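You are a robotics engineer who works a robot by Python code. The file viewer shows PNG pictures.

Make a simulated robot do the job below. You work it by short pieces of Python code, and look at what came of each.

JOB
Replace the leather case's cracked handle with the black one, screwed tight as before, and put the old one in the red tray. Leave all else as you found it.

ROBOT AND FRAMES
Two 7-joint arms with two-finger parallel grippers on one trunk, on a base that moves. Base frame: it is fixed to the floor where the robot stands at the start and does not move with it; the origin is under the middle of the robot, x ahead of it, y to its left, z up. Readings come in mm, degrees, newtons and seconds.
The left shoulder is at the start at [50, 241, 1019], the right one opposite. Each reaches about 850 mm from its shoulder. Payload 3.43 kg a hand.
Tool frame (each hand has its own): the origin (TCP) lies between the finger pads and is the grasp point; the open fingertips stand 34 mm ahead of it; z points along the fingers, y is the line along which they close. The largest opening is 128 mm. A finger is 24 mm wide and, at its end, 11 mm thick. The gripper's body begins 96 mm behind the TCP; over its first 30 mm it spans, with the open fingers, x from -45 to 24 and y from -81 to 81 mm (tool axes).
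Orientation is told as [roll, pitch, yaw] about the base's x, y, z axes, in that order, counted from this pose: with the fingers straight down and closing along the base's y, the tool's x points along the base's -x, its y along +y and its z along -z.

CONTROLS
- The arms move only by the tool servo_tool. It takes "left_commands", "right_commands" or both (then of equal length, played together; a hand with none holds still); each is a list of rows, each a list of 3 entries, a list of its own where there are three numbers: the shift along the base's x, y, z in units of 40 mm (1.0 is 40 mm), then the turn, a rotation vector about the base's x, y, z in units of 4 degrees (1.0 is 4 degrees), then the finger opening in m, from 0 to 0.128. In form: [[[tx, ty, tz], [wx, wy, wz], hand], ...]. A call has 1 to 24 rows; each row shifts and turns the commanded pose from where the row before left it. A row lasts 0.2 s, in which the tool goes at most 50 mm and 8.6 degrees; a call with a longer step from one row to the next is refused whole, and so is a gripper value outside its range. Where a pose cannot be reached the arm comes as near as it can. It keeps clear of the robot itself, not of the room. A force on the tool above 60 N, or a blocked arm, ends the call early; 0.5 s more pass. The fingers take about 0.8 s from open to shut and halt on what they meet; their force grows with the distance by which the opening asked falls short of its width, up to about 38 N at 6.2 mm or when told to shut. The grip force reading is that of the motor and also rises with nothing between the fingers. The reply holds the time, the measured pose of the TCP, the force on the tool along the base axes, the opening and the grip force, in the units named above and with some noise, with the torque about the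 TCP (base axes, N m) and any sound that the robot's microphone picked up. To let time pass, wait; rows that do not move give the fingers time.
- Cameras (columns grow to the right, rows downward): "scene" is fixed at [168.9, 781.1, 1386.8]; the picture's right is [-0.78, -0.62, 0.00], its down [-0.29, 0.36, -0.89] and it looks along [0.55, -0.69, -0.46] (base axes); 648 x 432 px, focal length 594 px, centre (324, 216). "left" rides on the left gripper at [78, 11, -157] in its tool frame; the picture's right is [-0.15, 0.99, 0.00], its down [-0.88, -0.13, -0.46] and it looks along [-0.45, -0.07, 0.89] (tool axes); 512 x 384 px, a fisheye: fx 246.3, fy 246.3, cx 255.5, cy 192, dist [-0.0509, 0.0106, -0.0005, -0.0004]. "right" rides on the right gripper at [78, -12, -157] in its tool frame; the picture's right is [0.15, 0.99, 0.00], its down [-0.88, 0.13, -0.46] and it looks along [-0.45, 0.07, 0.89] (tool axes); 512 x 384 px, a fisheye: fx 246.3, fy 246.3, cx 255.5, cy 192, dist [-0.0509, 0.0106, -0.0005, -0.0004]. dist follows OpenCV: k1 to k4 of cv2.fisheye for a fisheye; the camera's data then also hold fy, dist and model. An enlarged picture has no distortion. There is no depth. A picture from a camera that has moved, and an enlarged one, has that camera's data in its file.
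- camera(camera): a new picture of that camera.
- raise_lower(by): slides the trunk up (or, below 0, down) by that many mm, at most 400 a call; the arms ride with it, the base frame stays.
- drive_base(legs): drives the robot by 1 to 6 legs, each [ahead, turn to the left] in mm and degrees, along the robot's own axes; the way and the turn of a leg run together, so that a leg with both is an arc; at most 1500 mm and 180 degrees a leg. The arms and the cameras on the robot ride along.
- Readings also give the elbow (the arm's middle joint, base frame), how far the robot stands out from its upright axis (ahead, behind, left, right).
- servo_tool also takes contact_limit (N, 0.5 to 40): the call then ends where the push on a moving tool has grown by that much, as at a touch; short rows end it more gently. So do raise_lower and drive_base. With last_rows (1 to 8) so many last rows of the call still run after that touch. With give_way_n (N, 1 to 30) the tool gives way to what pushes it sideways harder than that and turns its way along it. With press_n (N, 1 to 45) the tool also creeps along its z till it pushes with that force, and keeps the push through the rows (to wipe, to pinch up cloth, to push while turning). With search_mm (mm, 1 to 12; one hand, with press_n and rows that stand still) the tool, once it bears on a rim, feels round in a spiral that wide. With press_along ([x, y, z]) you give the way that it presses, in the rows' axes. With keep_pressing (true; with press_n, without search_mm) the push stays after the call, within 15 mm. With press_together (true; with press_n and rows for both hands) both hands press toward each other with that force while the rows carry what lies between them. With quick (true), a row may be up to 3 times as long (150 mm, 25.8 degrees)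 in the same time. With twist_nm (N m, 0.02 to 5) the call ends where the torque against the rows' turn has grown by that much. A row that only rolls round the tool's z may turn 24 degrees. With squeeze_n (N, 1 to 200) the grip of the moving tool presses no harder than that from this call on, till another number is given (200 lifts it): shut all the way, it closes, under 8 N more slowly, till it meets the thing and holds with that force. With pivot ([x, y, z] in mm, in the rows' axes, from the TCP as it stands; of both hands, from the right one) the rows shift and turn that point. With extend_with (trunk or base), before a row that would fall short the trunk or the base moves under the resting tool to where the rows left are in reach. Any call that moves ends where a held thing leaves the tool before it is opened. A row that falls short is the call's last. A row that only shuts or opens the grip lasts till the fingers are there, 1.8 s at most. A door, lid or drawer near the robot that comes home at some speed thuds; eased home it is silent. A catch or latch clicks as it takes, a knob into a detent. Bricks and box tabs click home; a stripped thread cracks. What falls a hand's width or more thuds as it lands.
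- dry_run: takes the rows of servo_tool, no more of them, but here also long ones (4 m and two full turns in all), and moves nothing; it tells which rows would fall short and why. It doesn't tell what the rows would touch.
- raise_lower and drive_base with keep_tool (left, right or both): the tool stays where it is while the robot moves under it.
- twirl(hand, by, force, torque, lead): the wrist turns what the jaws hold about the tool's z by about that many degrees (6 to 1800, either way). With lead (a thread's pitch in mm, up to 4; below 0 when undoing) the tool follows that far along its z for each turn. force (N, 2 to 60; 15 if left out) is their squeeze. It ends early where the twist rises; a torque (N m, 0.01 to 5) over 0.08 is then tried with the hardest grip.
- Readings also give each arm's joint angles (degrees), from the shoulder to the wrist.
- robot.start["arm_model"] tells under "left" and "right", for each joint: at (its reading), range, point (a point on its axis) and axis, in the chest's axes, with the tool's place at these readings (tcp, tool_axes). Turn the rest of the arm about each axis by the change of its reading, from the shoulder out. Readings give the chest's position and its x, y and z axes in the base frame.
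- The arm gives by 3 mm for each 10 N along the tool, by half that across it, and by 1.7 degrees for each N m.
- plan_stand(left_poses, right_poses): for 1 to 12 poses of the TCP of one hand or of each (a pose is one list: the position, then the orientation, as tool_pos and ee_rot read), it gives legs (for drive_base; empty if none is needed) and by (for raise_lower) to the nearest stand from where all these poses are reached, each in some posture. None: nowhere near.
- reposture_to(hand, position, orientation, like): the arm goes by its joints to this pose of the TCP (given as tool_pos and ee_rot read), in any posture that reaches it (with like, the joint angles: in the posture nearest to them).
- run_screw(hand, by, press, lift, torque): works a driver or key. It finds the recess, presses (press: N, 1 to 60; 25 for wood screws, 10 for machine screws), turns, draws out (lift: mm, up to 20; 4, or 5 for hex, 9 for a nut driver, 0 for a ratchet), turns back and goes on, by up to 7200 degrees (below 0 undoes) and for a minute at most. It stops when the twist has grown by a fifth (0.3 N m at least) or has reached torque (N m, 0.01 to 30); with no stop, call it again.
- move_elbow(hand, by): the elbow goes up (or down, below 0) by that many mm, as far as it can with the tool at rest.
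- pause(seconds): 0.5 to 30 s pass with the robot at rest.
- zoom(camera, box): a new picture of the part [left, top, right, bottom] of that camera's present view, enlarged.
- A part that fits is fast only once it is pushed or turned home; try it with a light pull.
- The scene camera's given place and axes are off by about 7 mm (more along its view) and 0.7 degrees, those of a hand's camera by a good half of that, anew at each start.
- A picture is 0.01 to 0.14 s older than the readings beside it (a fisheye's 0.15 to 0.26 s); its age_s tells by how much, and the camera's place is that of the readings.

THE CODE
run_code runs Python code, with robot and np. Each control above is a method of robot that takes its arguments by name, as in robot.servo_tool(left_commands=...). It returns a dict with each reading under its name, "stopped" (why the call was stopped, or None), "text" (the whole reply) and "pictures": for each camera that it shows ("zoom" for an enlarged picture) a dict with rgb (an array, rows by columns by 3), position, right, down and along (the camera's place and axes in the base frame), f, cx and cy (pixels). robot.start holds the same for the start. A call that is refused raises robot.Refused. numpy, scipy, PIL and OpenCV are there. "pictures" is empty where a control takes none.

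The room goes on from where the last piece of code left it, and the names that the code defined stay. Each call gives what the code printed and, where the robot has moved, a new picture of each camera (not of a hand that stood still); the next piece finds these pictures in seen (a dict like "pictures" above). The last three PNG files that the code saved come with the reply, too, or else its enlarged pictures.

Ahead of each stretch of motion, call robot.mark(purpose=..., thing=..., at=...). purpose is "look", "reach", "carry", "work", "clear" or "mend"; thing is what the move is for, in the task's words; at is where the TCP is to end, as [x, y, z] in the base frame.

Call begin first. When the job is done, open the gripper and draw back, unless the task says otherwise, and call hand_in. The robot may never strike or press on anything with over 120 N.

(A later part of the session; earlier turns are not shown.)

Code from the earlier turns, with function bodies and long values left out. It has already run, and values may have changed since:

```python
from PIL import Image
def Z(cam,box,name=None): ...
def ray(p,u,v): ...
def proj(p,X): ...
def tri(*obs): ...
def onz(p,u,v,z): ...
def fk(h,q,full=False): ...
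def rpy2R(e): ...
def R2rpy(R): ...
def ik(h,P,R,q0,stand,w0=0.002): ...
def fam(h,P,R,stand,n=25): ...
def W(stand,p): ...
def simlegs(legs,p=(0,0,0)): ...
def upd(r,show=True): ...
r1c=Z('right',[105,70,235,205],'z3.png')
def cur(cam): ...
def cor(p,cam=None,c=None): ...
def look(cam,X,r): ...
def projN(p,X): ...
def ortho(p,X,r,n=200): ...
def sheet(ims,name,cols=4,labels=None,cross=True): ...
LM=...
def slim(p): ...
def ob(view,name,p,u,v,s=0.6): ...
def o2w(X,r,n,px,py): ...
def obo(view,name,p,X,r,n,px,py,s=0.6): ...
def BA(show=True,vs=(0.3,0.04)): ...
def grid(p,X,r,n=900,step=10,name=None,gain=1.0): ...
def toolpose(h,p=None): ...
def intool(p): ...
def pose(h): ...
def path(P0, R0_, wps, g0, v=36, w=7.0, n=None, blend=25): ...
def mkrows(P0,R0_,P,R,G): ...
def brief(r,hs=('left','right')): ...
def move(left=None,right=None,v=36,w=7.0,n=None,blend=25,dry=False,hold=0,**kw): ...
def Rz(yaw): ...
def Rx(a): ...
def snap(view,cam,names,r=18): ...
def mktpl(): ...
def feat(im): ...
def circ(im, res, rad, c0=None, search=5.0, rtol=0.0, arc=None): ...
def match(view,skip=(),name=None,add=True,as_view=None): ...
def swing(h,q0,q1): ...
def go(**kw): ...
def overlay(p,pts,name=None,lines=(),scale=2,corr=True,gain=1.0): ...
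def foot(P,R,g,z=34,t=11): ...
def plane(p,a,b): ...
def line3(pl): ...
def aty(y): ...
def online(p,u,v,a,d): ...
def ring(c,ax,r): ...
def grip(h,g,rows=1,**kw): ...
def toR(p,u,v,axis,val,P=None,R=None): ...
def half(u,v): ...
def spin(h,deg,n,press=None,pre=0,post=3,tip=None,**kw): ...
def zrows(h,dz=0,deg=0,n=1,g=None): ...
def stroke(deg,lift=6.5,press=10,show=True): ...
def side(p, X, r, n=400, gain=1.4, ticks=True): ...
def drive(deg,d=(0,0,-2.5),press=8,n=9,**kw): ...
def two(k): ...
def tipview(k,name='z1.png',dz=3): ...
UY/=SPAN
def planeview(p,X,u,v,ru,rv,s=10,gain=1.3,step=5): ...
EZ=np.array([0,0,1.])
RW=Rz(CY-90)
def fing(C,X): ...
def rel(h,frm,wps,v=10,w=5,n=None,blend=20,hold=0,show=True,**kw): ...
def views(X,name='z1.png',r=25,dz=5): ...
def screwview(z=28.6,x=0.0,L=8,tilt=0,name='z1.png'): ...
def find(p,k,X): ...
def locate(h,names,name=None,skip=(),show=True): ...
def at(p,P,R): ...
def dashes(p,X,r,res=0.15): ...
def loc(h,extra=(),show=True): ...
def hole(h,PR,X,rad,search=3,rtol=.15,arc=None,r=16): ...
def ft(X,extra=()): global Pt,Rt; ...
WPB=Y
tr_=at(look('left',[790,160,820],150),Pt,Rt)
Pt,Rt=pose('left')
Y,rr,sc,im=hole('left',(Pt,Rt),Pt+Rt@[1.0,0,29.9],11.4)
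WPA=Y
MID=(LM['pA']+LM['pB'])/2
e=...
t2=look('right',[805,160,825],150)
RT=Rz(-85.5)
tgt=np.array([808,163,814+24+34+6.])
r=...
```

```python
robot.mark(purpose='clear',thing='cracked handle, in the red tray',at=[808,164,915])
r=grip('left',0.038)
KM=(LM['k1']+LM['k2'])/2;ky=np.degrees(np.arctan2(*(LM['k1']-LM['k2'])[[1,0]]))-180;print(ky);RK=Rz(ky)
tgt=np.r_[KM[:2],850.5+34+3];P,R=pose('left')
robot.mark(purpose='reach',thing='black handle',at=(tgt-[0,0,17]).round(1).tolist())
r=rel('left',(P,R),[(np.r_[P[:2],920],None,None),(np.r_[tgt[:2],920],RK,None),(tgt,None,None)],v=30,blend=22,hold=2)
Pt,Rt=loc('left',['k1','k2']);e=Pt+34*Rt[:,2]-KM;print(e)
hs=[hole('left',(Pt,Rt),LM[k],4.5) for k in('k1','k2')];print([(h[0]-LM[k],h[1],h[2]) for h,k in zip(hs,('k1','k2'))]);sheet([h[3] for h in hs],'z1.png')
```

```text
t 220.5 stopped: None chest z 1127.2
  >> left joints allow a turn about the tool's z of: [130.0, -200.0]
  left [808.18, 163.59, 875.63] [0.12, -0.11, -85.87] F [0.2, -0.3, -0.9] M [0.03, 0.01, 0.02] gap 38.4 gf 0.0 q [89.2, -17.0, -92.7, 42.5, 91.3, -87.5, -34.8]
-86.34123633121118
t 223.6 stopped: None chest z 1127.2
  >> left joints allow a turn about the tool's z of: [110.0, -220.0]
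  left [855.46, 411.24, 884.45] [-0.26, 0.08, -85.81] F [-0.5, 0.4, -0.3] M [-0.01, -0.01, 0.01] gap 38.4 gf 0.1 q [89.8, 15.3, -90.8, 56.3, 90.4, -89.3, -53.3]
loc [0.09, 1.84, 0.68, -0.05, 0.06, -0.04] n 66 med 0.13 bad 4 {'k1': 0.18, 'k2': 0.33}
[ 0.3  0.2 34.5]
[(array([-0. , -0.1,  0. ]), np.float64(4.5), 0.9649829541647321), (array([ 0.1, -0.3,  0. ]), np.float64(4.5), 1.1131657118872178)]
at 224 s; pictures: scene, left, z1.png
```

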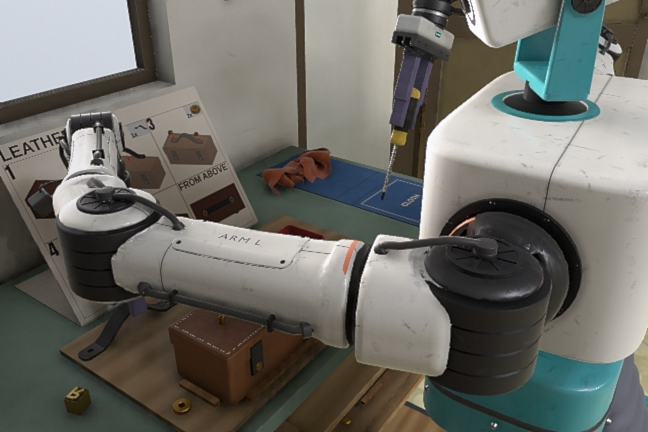

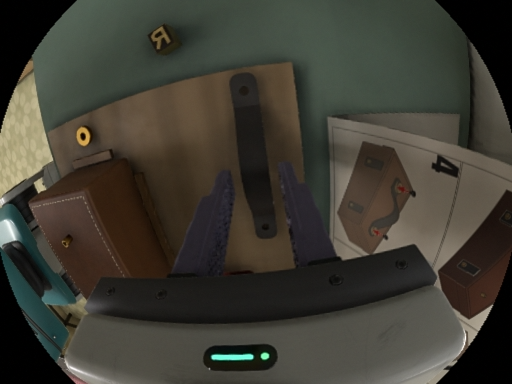

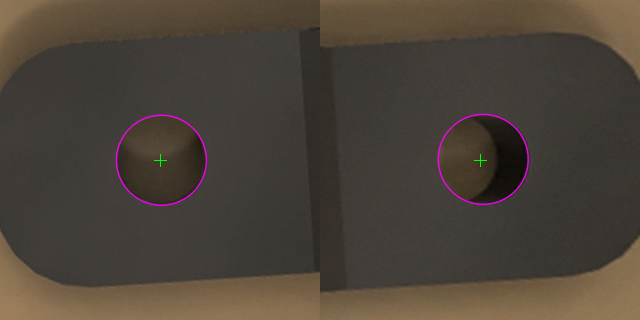

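```python
r=rel('left',(Pt,Rt),[(np.r_[KM[:2],836.5+34],RK,None)],v=8,contact_limit=5)
assert not r['stopped']
r=grip('left',0.0,squeeze_n=25);Pt,Rt=loc('left')
hs=[hole('left',(Pt,Rt),LM[k],4.5) for k in('k1','k2')];HT=[Rt.T@(h[0]-Pt) for h in hs];print('holes in tool',np.round(HT,2).tolist())
assert 22<r['left_finger_gap']<25.5
def handle_goal(dz):
    # tool pose that puts the handle's holes over the posts, underside dz over the lid
    u=HT[0]-HT[1];u/=np.linalg.norm(u);w=np.array([0,0,1.]);w-=u*(w@u);w/=np.linalg.norm(w)
    R=np.array([UY,np.cross(-EZ,UY),-EZ]).T@np.array([u,np.cross(w,u),w]);return np.r_[MID[:2],901.8+dz]-R@((HT[0]+HT[1])/2),R
Pg,Rg=handle_goal(11+5)
robot.mark(purpose='carry',thing='black handle onto the posts of the case',at=handle_goal(0)[0].round(1).tolist())
r=rel('left',(Pt,Rt),[(np.r_[Pt[:2],Pg[2]+22],None,None),(Pg+[0,0,22],Rg,None),(Pg,None,None)],v=24,blend=35,hold=2)
def holes_now(name='z1.png'):
    global Pt,Rt,HT
    Pt,Rt=loc('left');hs=[hole('left',(Pt,Rt),Pt+Rt@h,4.5,search=2) for h in HT];H2=[Rt.T@(h[0]-Pt) for h in hs]
    print('holes in tool',np.round(H2,2).tolist(),[(round(h[1],2),round(h[2],2)) for h in hs]);print('  rel. posts',[np.round(h[0]-LM[k]-[0,0,4.6],2).tolist() for h,k in zip(hs,('pA','pB'))])
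    sheet([h[3] for h in hs],name);return H2
H2=holes_now();views(LM['pA'],'z2.png');views(LM['pB'],'z3.png');
```

```text
t 224.8 stopped: None chest z 1127.2
  >> left joints allow a turn about the tool's z of: [110.0, -220.0]
  left [854.21, 411.36, 871.11] [0.33, 0.02, -86.46] F [0.6, 0.0, 0.3] M [-0.05, 0.0, 0.01] gap 38.4 gf 0.1 q [88.4, 15.5, -91.1, 56.9, 89.3, -87.6, -53.4]
t 226.4 stopped: None chest z 1127.2
  >> left joints allow a turn about the tool's z of: [110.0, -220.0]
  left [855.93, 412.31, 871.84] [0.15, 0.02, -86.31] F [-0.1, 0.2, -0.2] M [0.02, -0.01, -0.01] gap 23.8 gf 22.9 q [88.4, 15.5, -91.0, 56.9, 89.4, -87.8, -53.4]
loc [-0.83, -0.61, -0.58, -0.06, -0.01, -0.07] n 43 med 0.10 bad 2 {}
holes in tool [[73.75, -0.28, 54.59], [-72.33, -0.14, 54.66]]
t 230.3 stopped: None chest z 1127.7
  >> left joints allow a turn about the tool's z of: [160.0, -190.0]
  left [670.68, 314.29, 972.86] [0.13, 0.01, -86.38] F [0.1, 0.0, -0.7] M [-0.01, -0.04, 0.01] gap 23.8 gf 22.4 q [99.2, 23.3, -85.5, 104.9, 100.1, -95.6, -12.3]
loc [1.59, 1.01, -0.17, -0.04, 0.04, -0.09] n 112 med 0.04 bad 4 {}
holes in tool [[73.71, -0.15, 54.59], [-72.34, -0.06, 54.66]] [(np.float64(4.5), 1.15), (np.float64(4.5), 1.09)]
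  rel. posts [[-0.6, 0.3, 5.36], [-1.02, -0.16, 5.37]]
at 230 s; pictures: scene, left, z1.png, z2.png, z3.png
```

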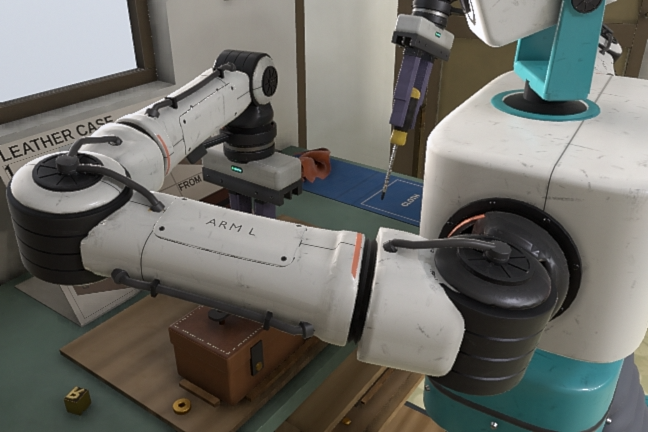

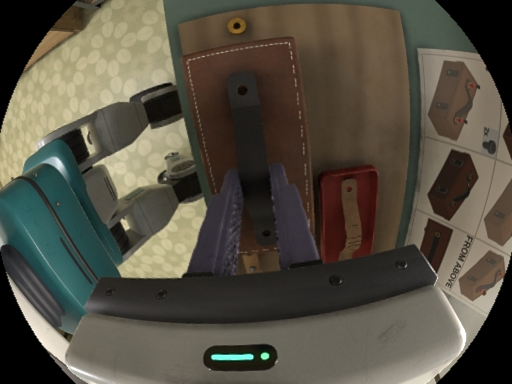

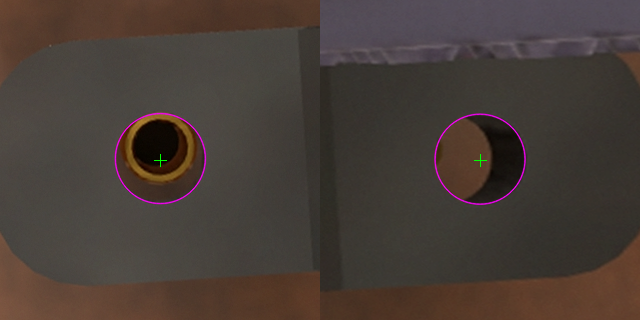

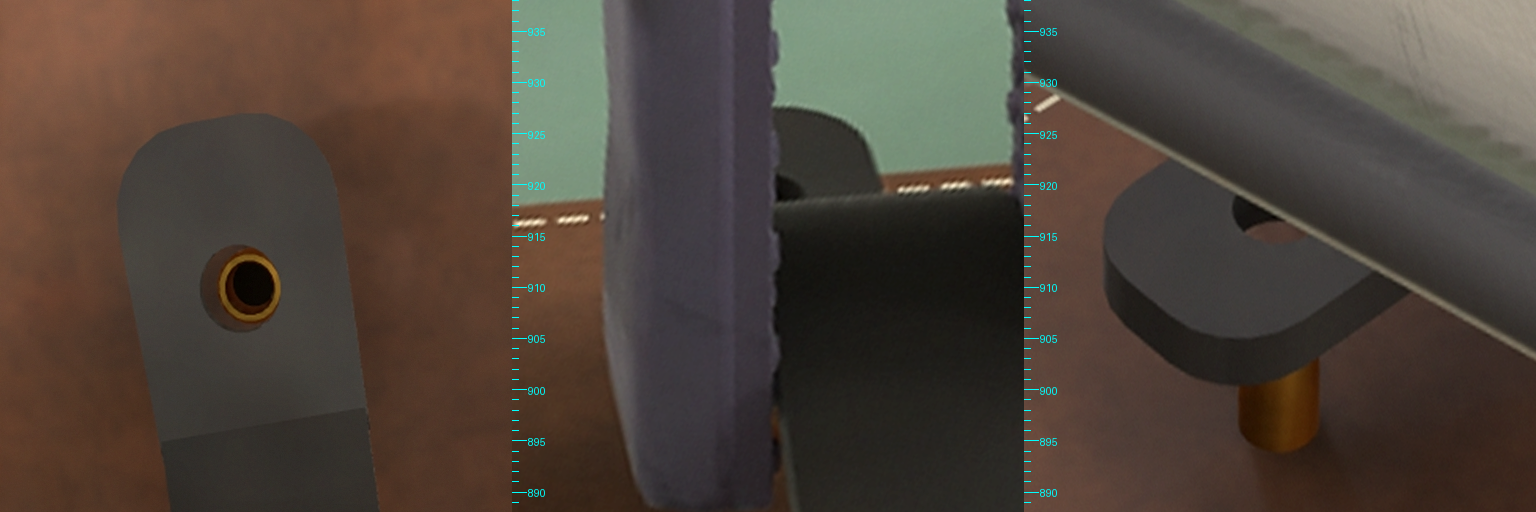

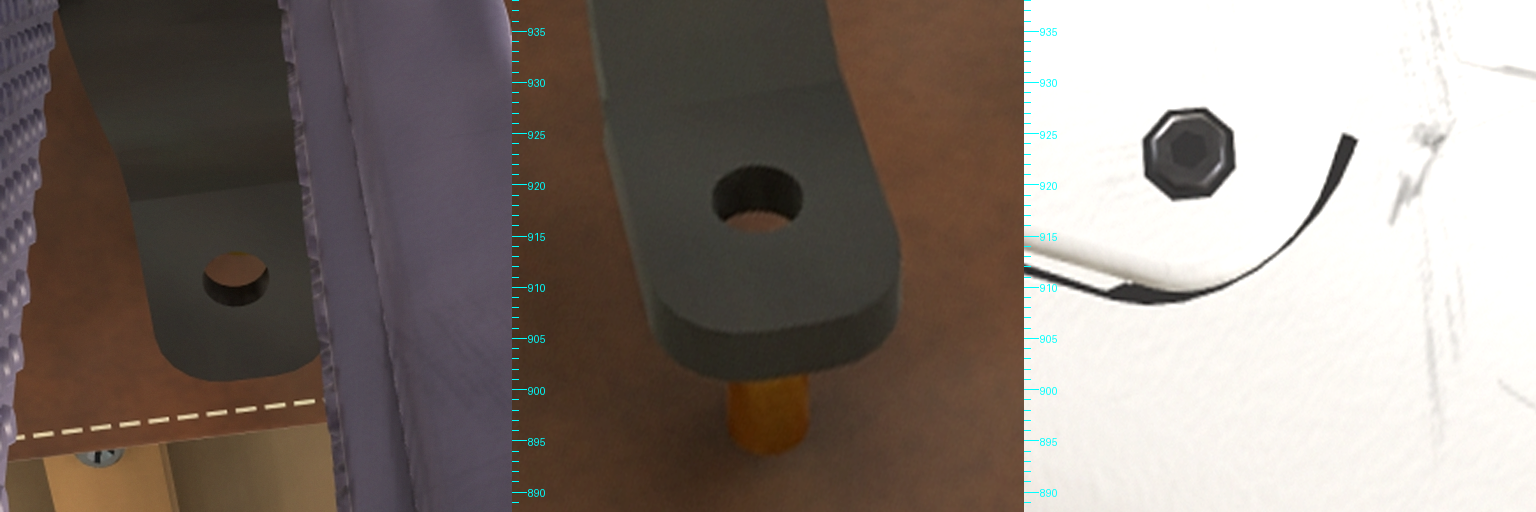

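```python
HT=H2;Pg,Rg=handle_goal(11+1.8)
r=rel('left',(Pt,Rt),[(Pg,Rg,None)],v=4,hold=2,contact_limit=4)
H2=holes_now()
err=[Pt+Rt@h-LM[k] for h,k in zip(H2,('pA','pB'))]
if max(np.linalg.norm(x[:2]) for x in err)<0.75 and not r['stopped']:
    m=(err[0]+err[1])/2
    rows=[[[-.6*m[0]/40,-.6*m[1]/40,-1/40],[0,0,0],0.0]]+zrows('left',-14,0,7)
    r=upd(robot.servo_tool(left_commands=rows,contact_limit=3),False);brief(r,['left']);H2=holes_now()
views(LM['pA'],'z2.png');views(LM['pB'],'z3.png');
```

```text
t 231.5 stopped: None chest z 1127.7
  >> left joints allow a turn about the tool's z of: [160.0, -190.0]
  left [672.4, 315.57, 968.1] [0.22, -0.03, -86.26] F [-0.4, -1.3, -0.3] M [0.0, 0.0, -0.03] gap 23.8 gf 22.6 q [98.7, 23.4, -85.7, 105.0, 99.5, -95.3, -12.5]
loc [0.96, 0.41, -0.21, -0.05, 0.11, -0.23] n 108 med 0.08 bad 4 {}
holes in tool [[73.72, -0.12, 54.59], [-72.38, -0.07, 54.66]] [(np.float64(4.5), 1.25), (np.float64(4.5), 1.36)]
  rel. posts [[0.57, 0.96, 0.5], [0.05, 0.44, 0.64]]
at 232 s; pictures: scene, left, z1.png, z2.png, z3.png
```

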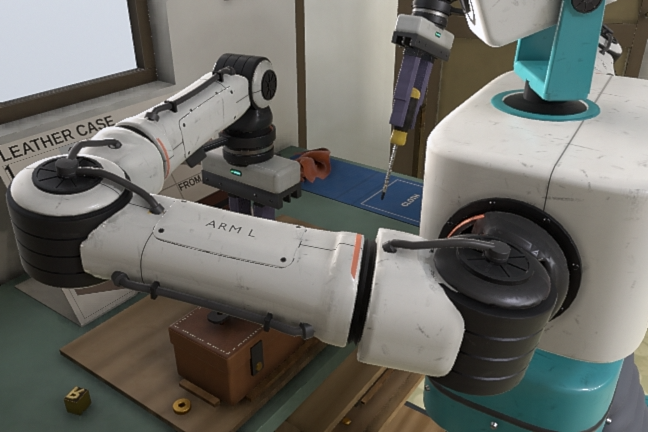

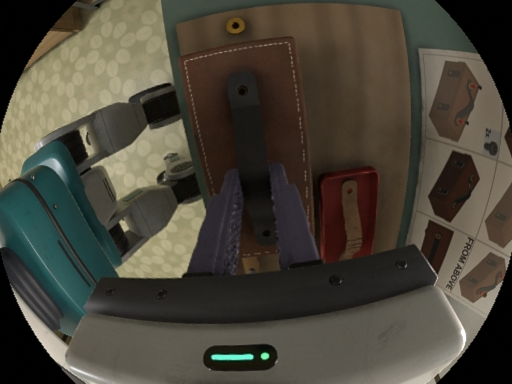

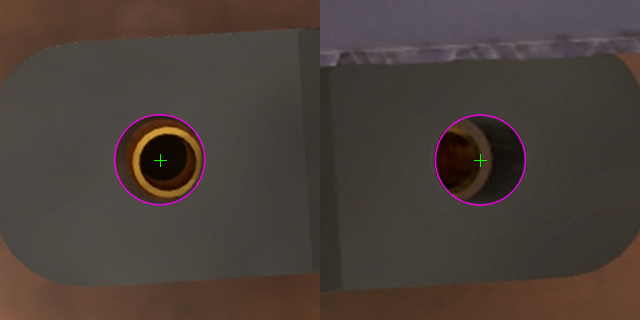

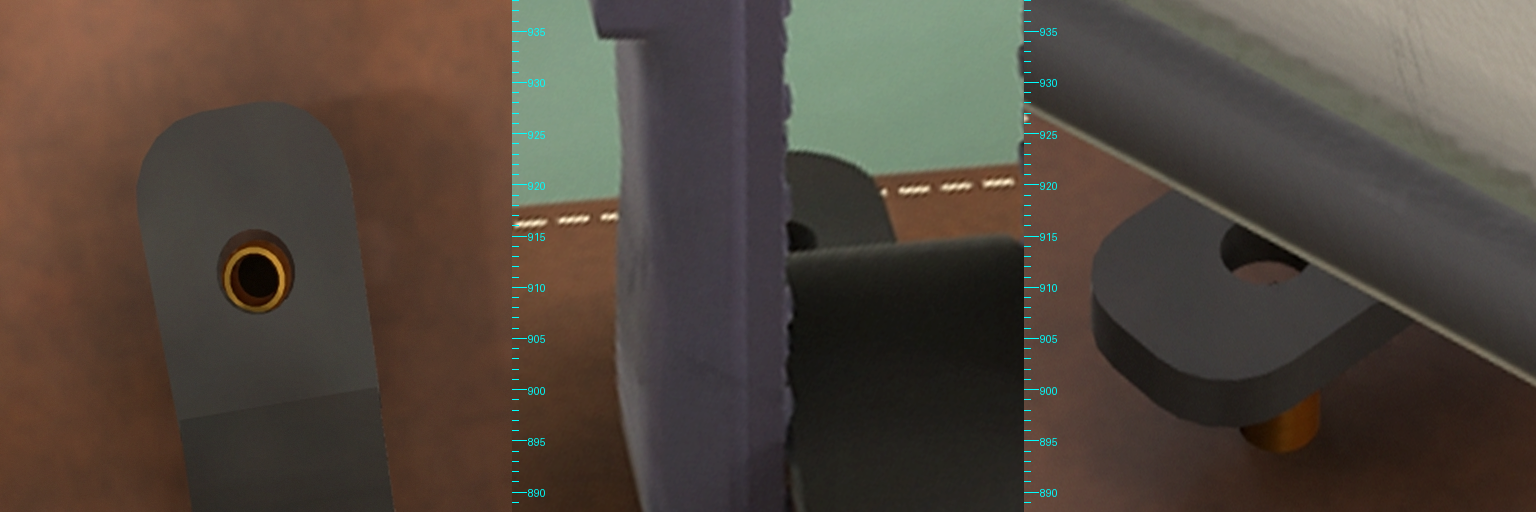

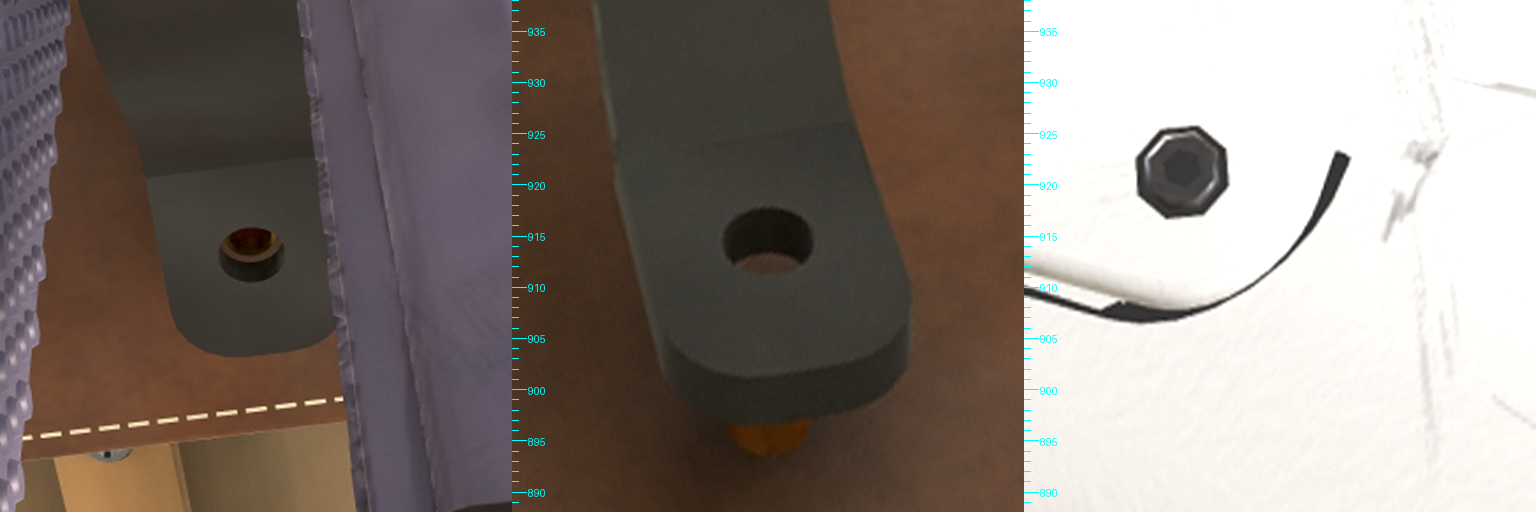

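```python
rows=[[[-.25/40,-.55/40,0],[0,0,0.03],0.0]]+zrows('left',-1,0,1)+zrows('left',-13,0,7)
r=upd(robot.servo_tool(left_commands=rows,contact_limit=3),False);brief(r,['left']);H2=holes_now()
views(LM['pA'],'z2.png');views(LM['pB'],'z3.png');
```

```text
t 234.0 stopped: stopped in row 9 (left hand): the force on the tool changed by as much as was asked; the commanded pose now lies on the row's line, as far along as the tool got chest z 1127.7
  >> left joints allow a turn about the tool's z of: [160.0, -220.0]
  >> stopped in row 9 (left hand): the force on the tool changed by as much as was asked; the commanded pose now lies on the row's line, as far along as the tool got
  left [672.55, 315.14, 956.47] [0.18, -0.0, -86.21] F [1.2, -0.4, 1.8] M [0.01, -0.05, 0.08] gap 23.8 gf 23.1 q [97.5, 23.4, -86.5, 105.6, 98.1, -94.3, -11.9]
loc [0.22, -0.38, -0.96, -0.03, 0.03, -0.14] n 108 med 0.04 bad 4 {}
holes in tool [[73.69, -0.13, 54.59], [-72.68, -0.03, 54.66]] [(np.float64(4.58), 1.7), (np.float64(4.65), 1.11)]
  rel. posts [[-0.18, -0.26, -11.82], [-0.27, -1.02, -11.8]]
at 234 s; pictures: scene, left, z1.png, z2.png, z3.png
```

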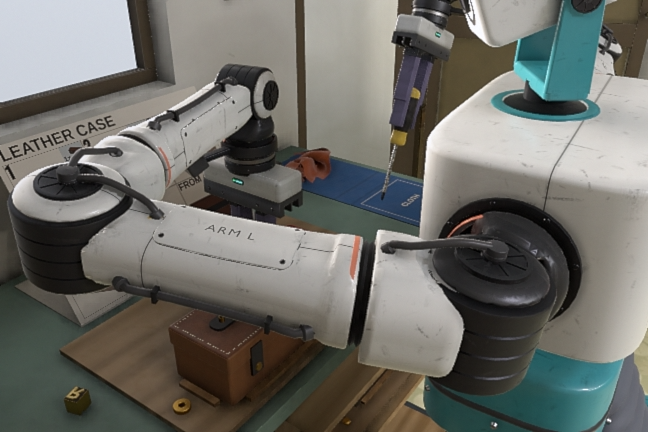

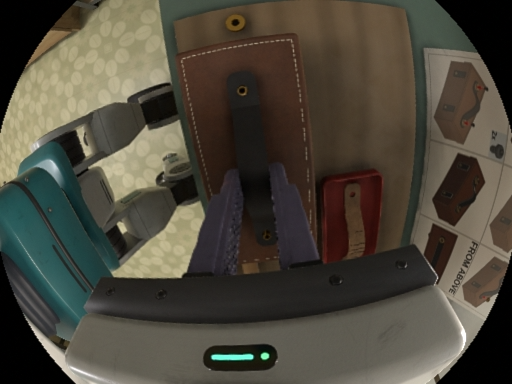

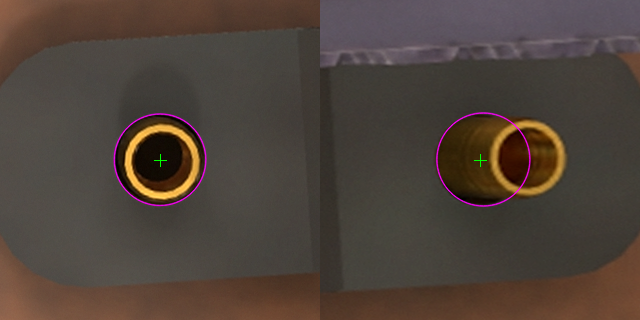

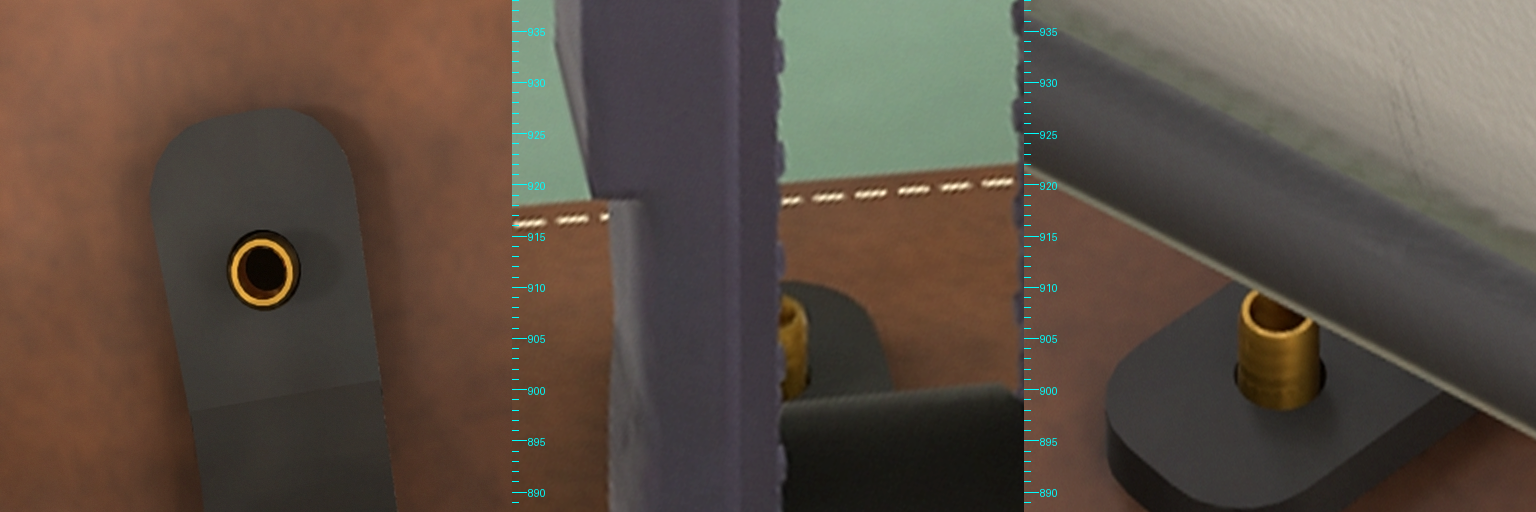

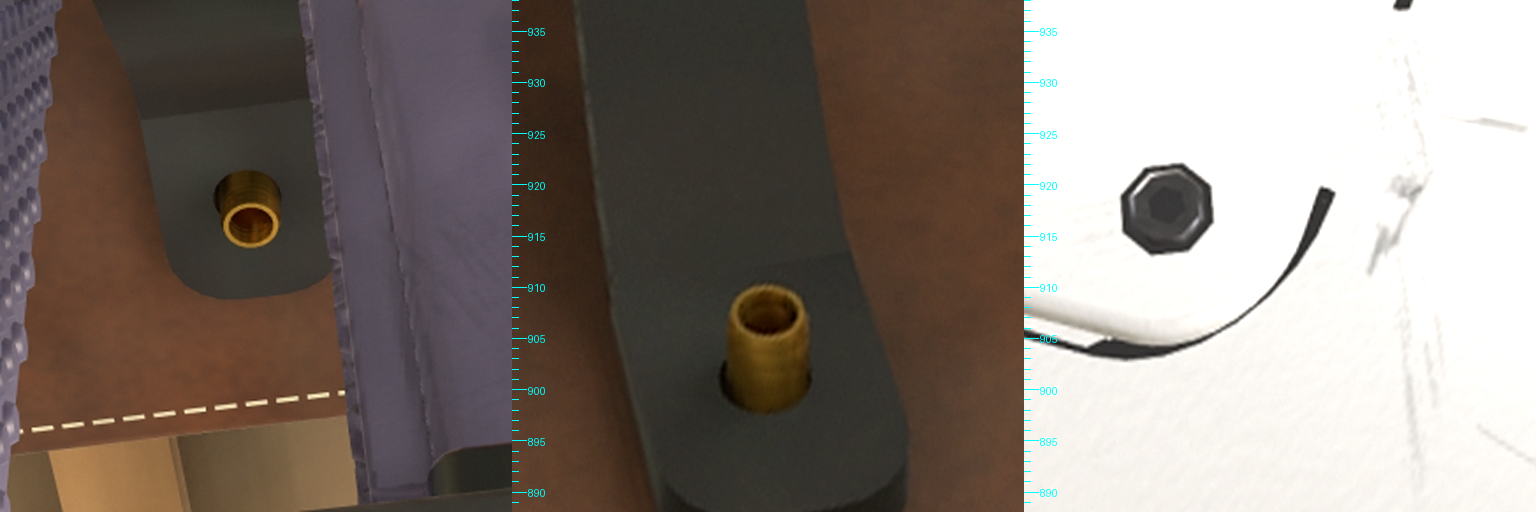

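```python
Y,rr,sc,im=hole('left',(Pt,Rt),np.r_[WPA[:2],818.3],11.4);print(Y,rr,sc);WPA=Y
robot.mark(purpose='clear',thing='black handle, on the posts',at=[673,316,990])
r=grip('left',0.034)
tgt=WPA+[0,0,34+4]
robot.mark(purpose='reach',thing='left brass washer',at=(tgt-[0,0,8]).round(1).tolist())
r=rel('left',(Pt,Rt),[(np.r_[Pt[:2],992],None,None),(np.r_[tgt[:2],985],RW,None),(tgt,None,None)],v=28,blend=25,hold=2)
Pt,Rt=pose('left');Y,rr,sc,im=hole('left',(Pt,Rt),WPA,11.4);e=Pt+34*Rt[:,2]-Y;print(Y,rr,sc,e)
r=rel('left',(Pt,Rt),[(np.r_[Y[:2]+.2*e[:2],814.0+34],RW,None)],v=6,hold=2,contact_limit=4)
Pt,Rt=pose('left');Y,rr,sc,im=hole('left',(Pt,Rt),WPA,11.4);e=Pt+34*Rt[:,2]-Y;print(Y,rr,sc,e)
if np.linalg.norm(e[:2])<2 and -6.5<e[2]<-3.2:
    r=grip('left',0.0,squeeze_n=18)
Pt,Rt=locate('left',['k1']);Y,rr,sc,im=hole('left',(Pt,Rt),WPA,11.4);WT=Rt.T@(Y-Pt);print('washer in tool',WT)
views(WPA);
```

```text
[663.3 470.7 818.3] 11.475 1.1731286780529382
t 234.8 stopped: None chest z 1127.7
  >> left joints allow a turn about the tool's z of: [160.0, -220.0]
  left [671.13, 314.08, 955.69] [0.26, 0.12, -86.21] F [0.0, 0.0, -0.3] M [-0.02, -0.02, 0.01] gap 34.5 gf 0.0 q [97.5, 23.5, -86.5, 105.9, 98.1, -94.3, -11.7]
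t 237.9 stopped: None chest z 1127.5
  >> left joints allow a turn about the tool's z of: [140.0, -200.0]
  left [663.55, 470.7, 856.66] [-0.43, 0.02, -86.31] F [0.0, 0.7, 1.4] M [0.0, -0.01, 0.0] gap 34.5 gf 0.0 q [85.8, 50.4, -91.4, 113.8, 86.0, -87.0, -31.1]
[663.  470.2 818.3] 11.475 1.2382484847028123 [0.3 0.5 4.4]
t 239.1 stopped: None chest z 1127.5
  >> left joints allow a turn about the tool's z of: [140.0, -200.0]
  left [663.6, 471.45, 848.25] [0.38, -0.09, -86.3] F [0.4, 0.3, -0.1] M [0.01, 0.02, 0.01] gap 34.5 gf 0.0 q [84.9, 50.5, -91.8, 114.2, 84.3, -85.7, -30.7]
[662.4 472.3 818.3] 11.475 1.1977733648310165 [ 1.4 -0.8 -4.1]
t 240.6 stopped: None chest z 1127.5
  >> left joints allow a turn about the tool's z of: [140.0, -200.0]
  left [663.66, 471.47, 848.24] [0.33, -0.08, -86.29] F [0.3, 0.6, 1.0] M [0.04, 0.01, 0.01] gap 21.4 gf 18.3 q [84.9, 50.5, -91.8, 114.2, 84.4, -85.8, -30.7]
Traceback (most recent call last):
  File "code74", line 12, in <module>
    Pt,Rt=locate('left',['k1']);Y,rr,sc,im=hole('left',(Pt,Rt),WPA,11.4);WT=Rt.T@(Y-Pt);print('washer in tool',WT)
          ~~~~~~^^^^^^^^^^^^^^^
  File "code59", line 19, in locate
    ks=[k for k in F if F[k][0]];X=np.array([LM[k] for k in ks]);D=np.array([F[k][1] for k in ks])-C;D/=np.linalg.norm(D,axis=1)[:,None]
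                                                                   ~~~~~~~~~~~~~~~~~~~~~~~~~~~~~~~^~
ValueError: operands could not be broadcast together with shapes (0,) (3,)
at 241 s; pictures: scene, left, 1053_zoom.png, 1057_zoom.png, 1061_zoom.png
```

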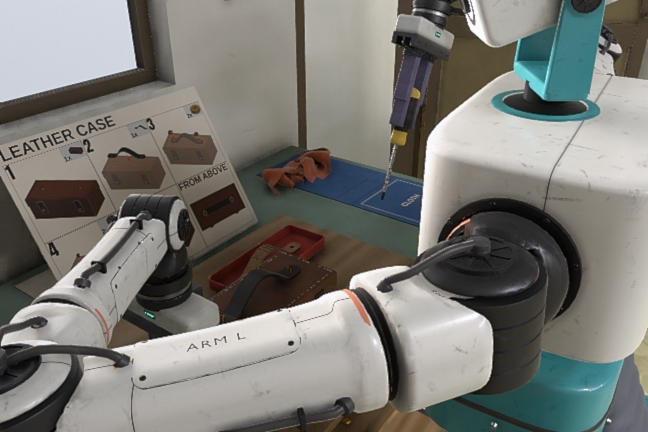

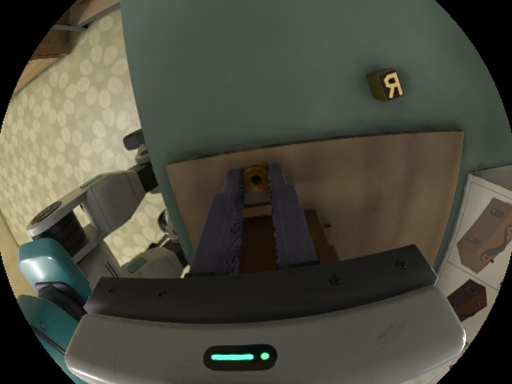

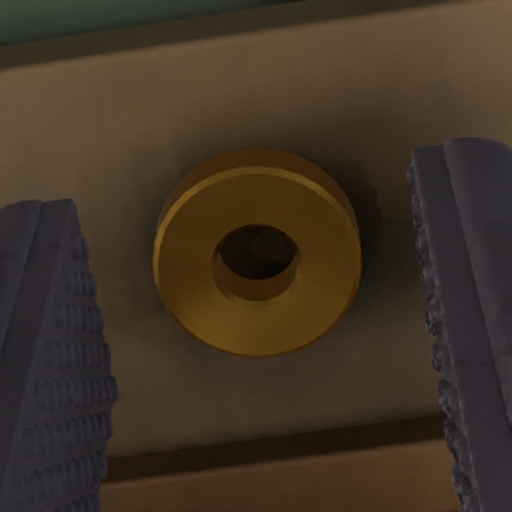

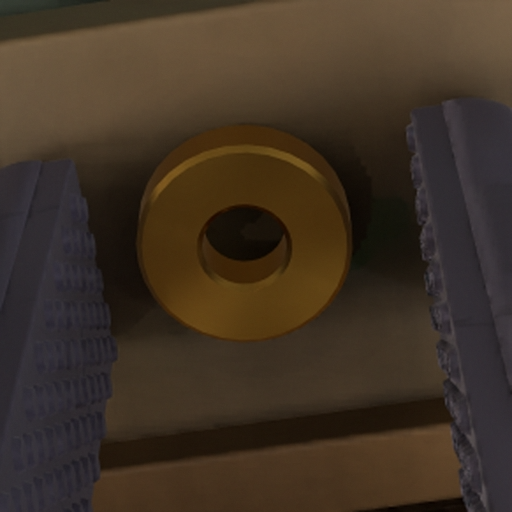

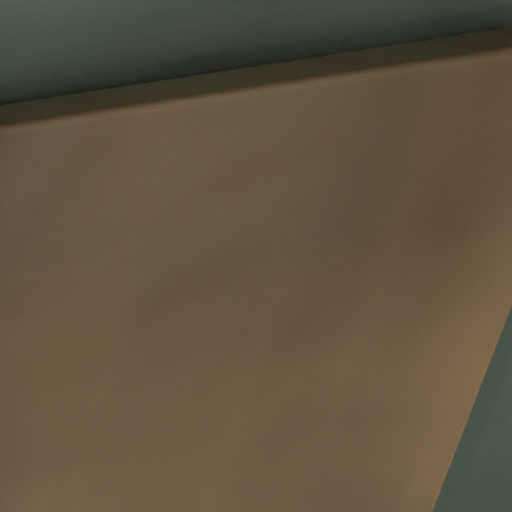

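```python
Pt,Rt=pose('left');Y,rr,sc,im=hole('left',(Pt,Rt),WPA,11.4);WT=Rt.T@(Y-Pt);print('washer in tool',WT)
def washer_goal(k,dz): return np.r_[LM[k][:2],907.9+dz]-RW@WT   # dz 0 = seated, 6.4 = underside at the post's top
def washer_now(k):
    global Pt,Rt
    Pt,Rt=loc('left');Y,rr,sc,im=hole('left',(Pt,Rt),Pt+Rt@WT,11.4,search=2);e=Y-np.r_[LM[k][:2],907.9];print('  washer rel. seat',np.round(e,2).tolist(),'in tool',np.round(Rt.T@(Y-Pt),2).tolist(),round(rr,2),round(sc,2));return e
Pg=washer_goal('pA',6.4+4)
robot.mark(purpose='carry',thing='left brass washer onto its post',at=washer_goal('pA',0).round(1).tolist())
r=rel('left',(Pt,Rt),[(np.r_[Pt[:2],Pg[2]+16],None,None),(Pg+[0,0,16],RW,None),(Pg,None,None)],v=22,blend=22,hold=2)
e=washer_now('pA');views(LM['pA']);
```

```text
washer in tool [ 0.9  0.  29.9]
t 243.5 stopped: None chest z 1127.6
  >> left joints allow a turn about the tool's z of: [150.0, -190.0]
  left [667.05, 387.02, 946.97] [-0.2, -0.17, -86.2] F [0.7, 0.1, 0.1] M [-0.01, -0.02, -0.01] gap 21.4 gf 18.6 q [95.0, 36.5, -85.2, 111.4, 96.8, -95.6, -19.3]
loc [0.44, 0.7, 0.13, -0.05, 0.03, -0.15] n 69 med 0.07 bad 4 {}
  washer rel. seat [-1.02, 0.15, 9.26] in tool [1.09, -0.05, 29.94] 11.32 1.34
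at 244 s; pictures: scene, left, z1.png
```

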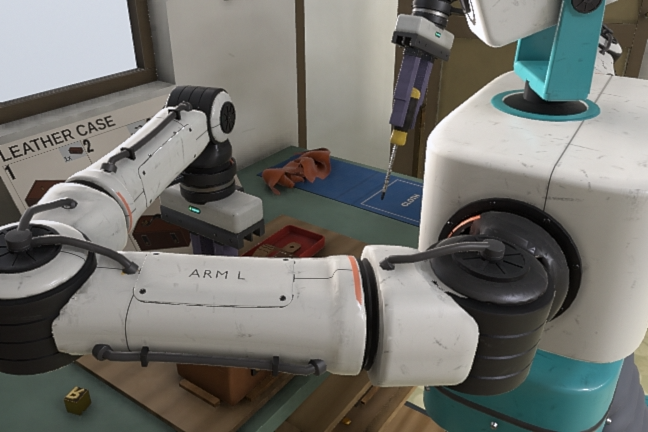

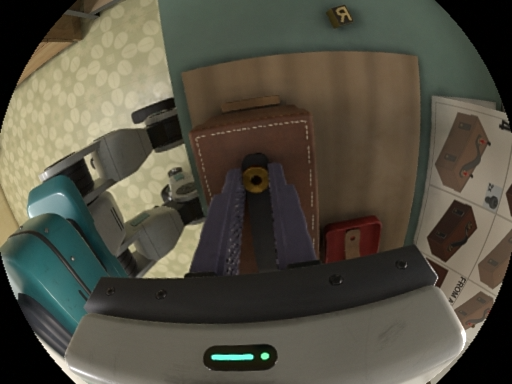

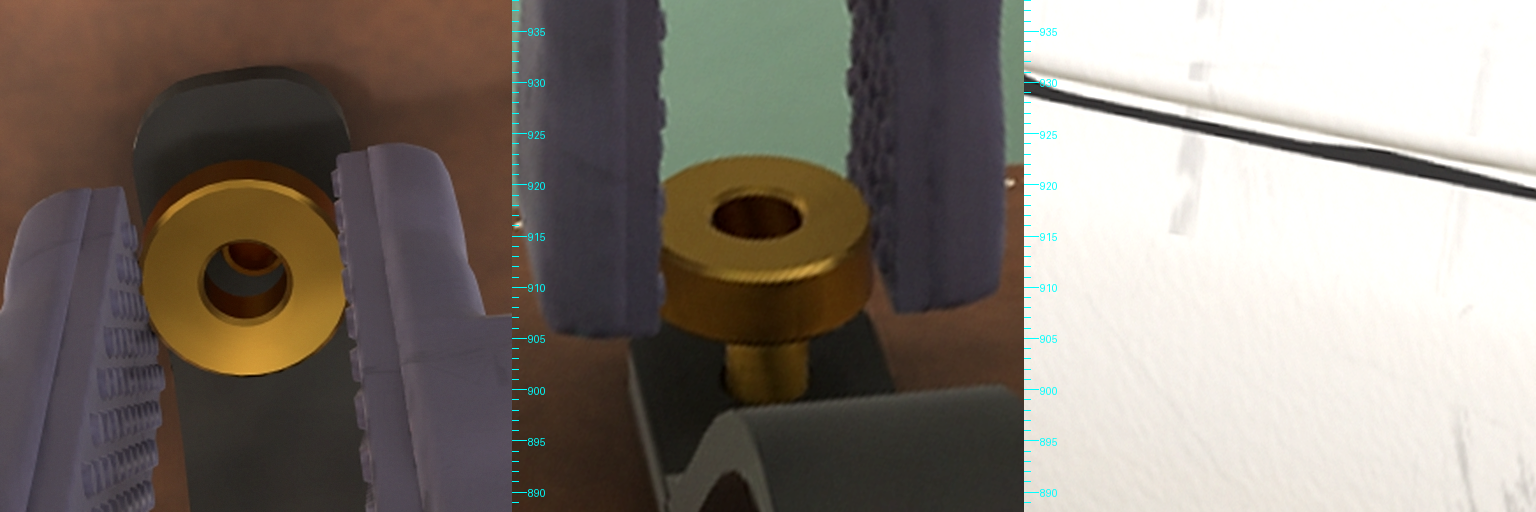

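```python
def seat_washer(k,e):
    rows=[[[-.8*e[0]/40,-.8*e[1]/40,-(e[2]-8)/40],[0,0,0],0.0]]+zrows('left',-11.5,0,7)
    r=upd(robot.servo_tool(left_commands=rows,contact_limit=3),False);brief(r,['left']);return washer_now(k)
e=seat_washer('pA',e);views(LM['pA']);
```

```text
t 245.5 stopped: stopped in row 7 (left hand): the force on the tool changed by as much as was asked; the commanded pose now lies on the row's line, as far along as the tool got chest z 1127.6
  >> left joints allow a turn about the tool's z of: [150.0, -190.0]
  >> stopped in row 7 (left hand): the force on the tool changed by as much as was asked; the commanded pose now lies on the row's line, as far along as the tool got
  left [668.04, 387.25, 939.34] [-0.1, -0.16, -86.2] F [0.0, 0.5, -0.2] M [0.0, 0.02, 0.02] gap 21.4 gf 18.0 q [94.0, 36.4, -85.7, 111.5, 95.7, -94.9, -19.3]
loc [0.39, 0.08, -0.58, -0.03, 0.0, -0.16] n 67 med 0.03 bad 4 {}
  washer rel. seat [0.02, -0.22, 0.92] in tool [1.09, -0.02, 29.94] 11.32 1.49
at 246 s; pictures: scene, left, z1.png
```

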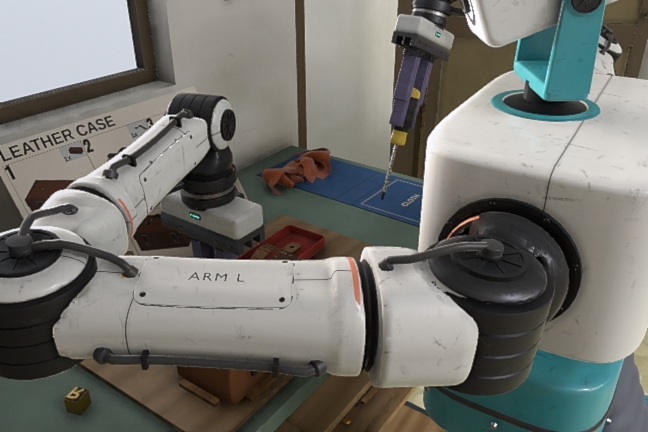

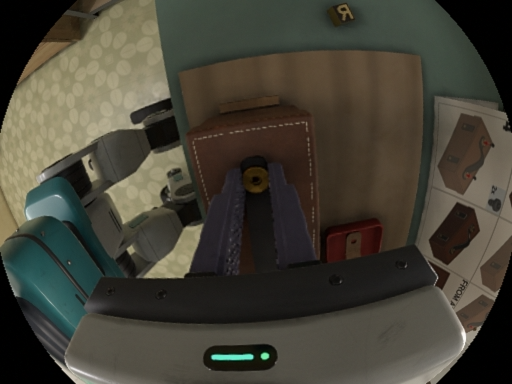

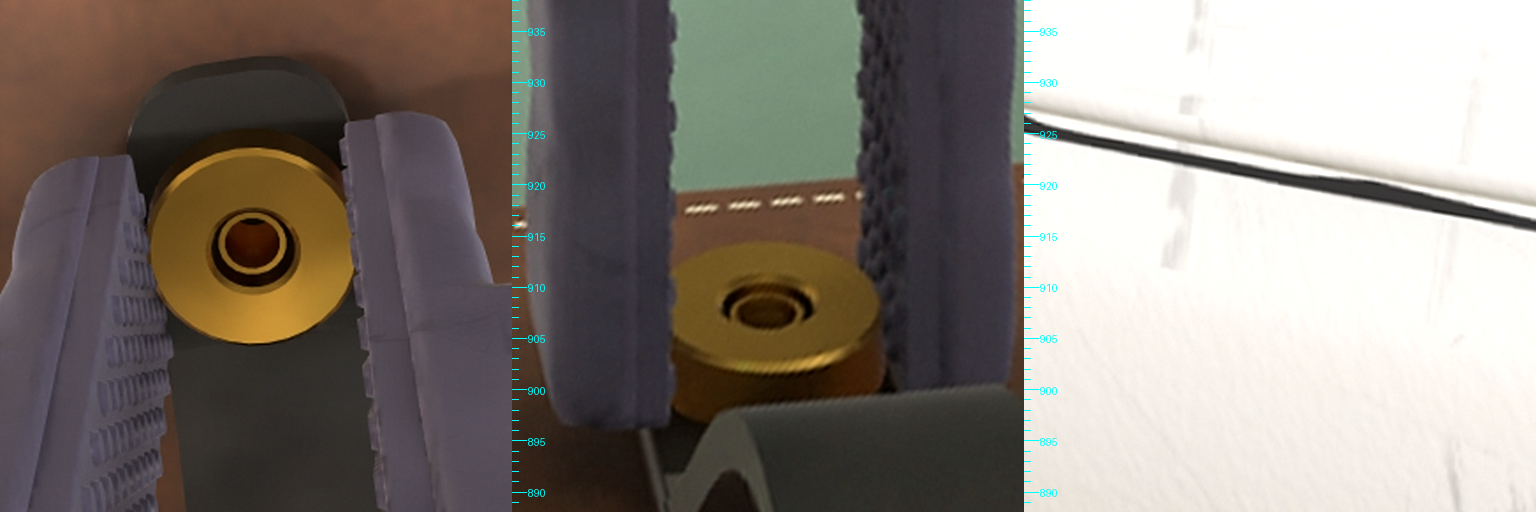

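```python
robot.mark(purpose='clear',thing='left brass washer, on its post',at=[668,388,990])
r=grip('left',0.033)
WPB=np.r_[WPB[:2],818.0];tgt=WPB+[0,0,34+4]
robot.mark(purpose='reach',thing='right brass washer',at=(tgt-[0,0,8]).round(1).tolist())
r=rel('left',(Pt,Rt),[(np.r_[Pt[:2],995],None,None),(np.r_[tgt[:2],985],RW,None),(tgt,None,None)],v=30,blend=25,hold=2)
Pt,Rt=loc('left');Y,rr,sc,im=hole('left',(Pt,Rt),WPB,11.4);e=Pt+34*Rt[:,2]-Y;print(Y,rr,sc,e)
r=rel('left',(Pt,Rt),[(np.r_[Y[:2]+.2*e[:2],813.8+34],RW,None)],v=6,hold=2,contact_limit=4)
Pt,Rt=loc('left');Y,rr,sc,im=hole('left',(Pt,Rt),WPB,11.4);e=Pt+34*Rt[:,2]-Y;print(Y,rr,sc,e)
assert np.linalg.norm(e[:2])<2 and -6.5<e[2]<-3.0
r=grip('left',0.0,squeeze_n=18);assert 20<r['left_finger_gap']<23
Pt,Rt=loc('left');Y,rr,sc,im=hole('left',(Pt,Rt),WPB,11.4);WT=Rt.T@(Y-Pt);print('washer in tool',WT)
Pg=washer_goal('pB',6.4+4)
robot.mark(purpose='carry',thing='right brass washer onto its post',at=washer_goal('pB',0).round(1).tolist())
r=rel('left',(Pt,Rt),[(np.r_[Pt[:2],Pg[2]+16],None,None),(Pg+[0,0,16],RW,None),(Pg,None,None)],v=22,blend=22,hold=2)
e=washer_now('pB');views(LM['pB']);views(LM['pA'],'z2.png');
```

```text
t 246.1 stopped: None chest z 1127.6
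  >> left joints allow a turn about the tool's z of: [150.0, -190.0]
  left [668.45, 386.34, 939.01] [-0.22, -0.2, -86.16] F [0.5, -0.6, 0.4] M [0.0, -0.01, -0.03] gap 33.2 gf 0.1 q [94.0, 36.2, -85.7, 111.4, 95.7, -94.9, -19.0]
t 249.8 stopped: None chest z 1127.5
  >> left joints allow a turn about the tool's z of: [160.0, -180.0]
  left [695.2, 143.64, 856.13] [0.1, 0.26, -86.27] F [0.1, 0.6, 1.2] M [-0.04, -0.03, 0.02] gap 33.2 gf 0.1 q [88.8, -8.7, -95.3, 76.9, 89.8, -84.8, -9.1]
loc [1.05, 0.09, -0.4, -0.12, 0.05, -0.13] n 60 med 0.05 bad 4 {}
[696.4 144.7 818. ] 11.475 1.0313595047196127 [-0.1 -0.9  3.7]
t 250.9 stopped: None chest z 1127.5
  >> left joints allow a turn about the tool's z of: [160.0, -180.0]
  left [695.51, 144.09, 847.66] [0.07, 0.1, -86.22] F [0.1, 0.4, 0.1] M [-0.02, -0.04, 0.01] gap 33.2 gf 0.0 q [88.0, -8.4, -95.9, 76.9, 89.1, -84.1, -9.2]
loc [0.9, 1.19, 0.43, -0.06, 0.02, -0.16] n 63 med 0.04 bad 5 {}
[696.3 144.6 818. ] 11.475 1.0131930698404856 [ 0.1  0.7 -3.9]
t 252.7 stopped: None chest z 1127.5
  >> left joints allow a turn about the tool's z of: [160.0, -180.0]
  left [697.2, 145.24, 847.42] [0.21, 0.1, -86.21] F [0.6, 0.2, 0.9] M [0.02, -0.04, 0.03] gap 21.4 gf 19.0 q [88.0, -8.3, -95.9, 77.1, 89.1, -84.2, -9.1]
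loc [-0.81, 0.88, 0.07, -0.03, 0.1, -0.13] n 61 med 0.04 bad 4 {}
washer in tool [-1.4 -0.1 29.5]
t 255.6 stopped: None chest z 1125.8
  >> left joints allow a turn about the tool's z of: [160.0, -180.0]
  left [678.16, 245.54, 949.27] [-0.26, -0.02, -86.35] F [-0.2, -0.5, -0.4] M [0.03, -0.05, -0.01] gap 21.4 gf 18.3 q [96.7, 10.7, -86.9, 96.6, 97.3, -93.6, -8.5]
loc [0.48, -0.41, -0.72, 0.01, 0.09, -0.08] n 99 med 0.04 bad 2 {}
  washer rel. seat [0.65, 0.37, 11.17] in tool [-1.52, -0.13, 29.49] 11.48 1.17
at 256 s; pictures: scene, left, z1.png, z2.png
```

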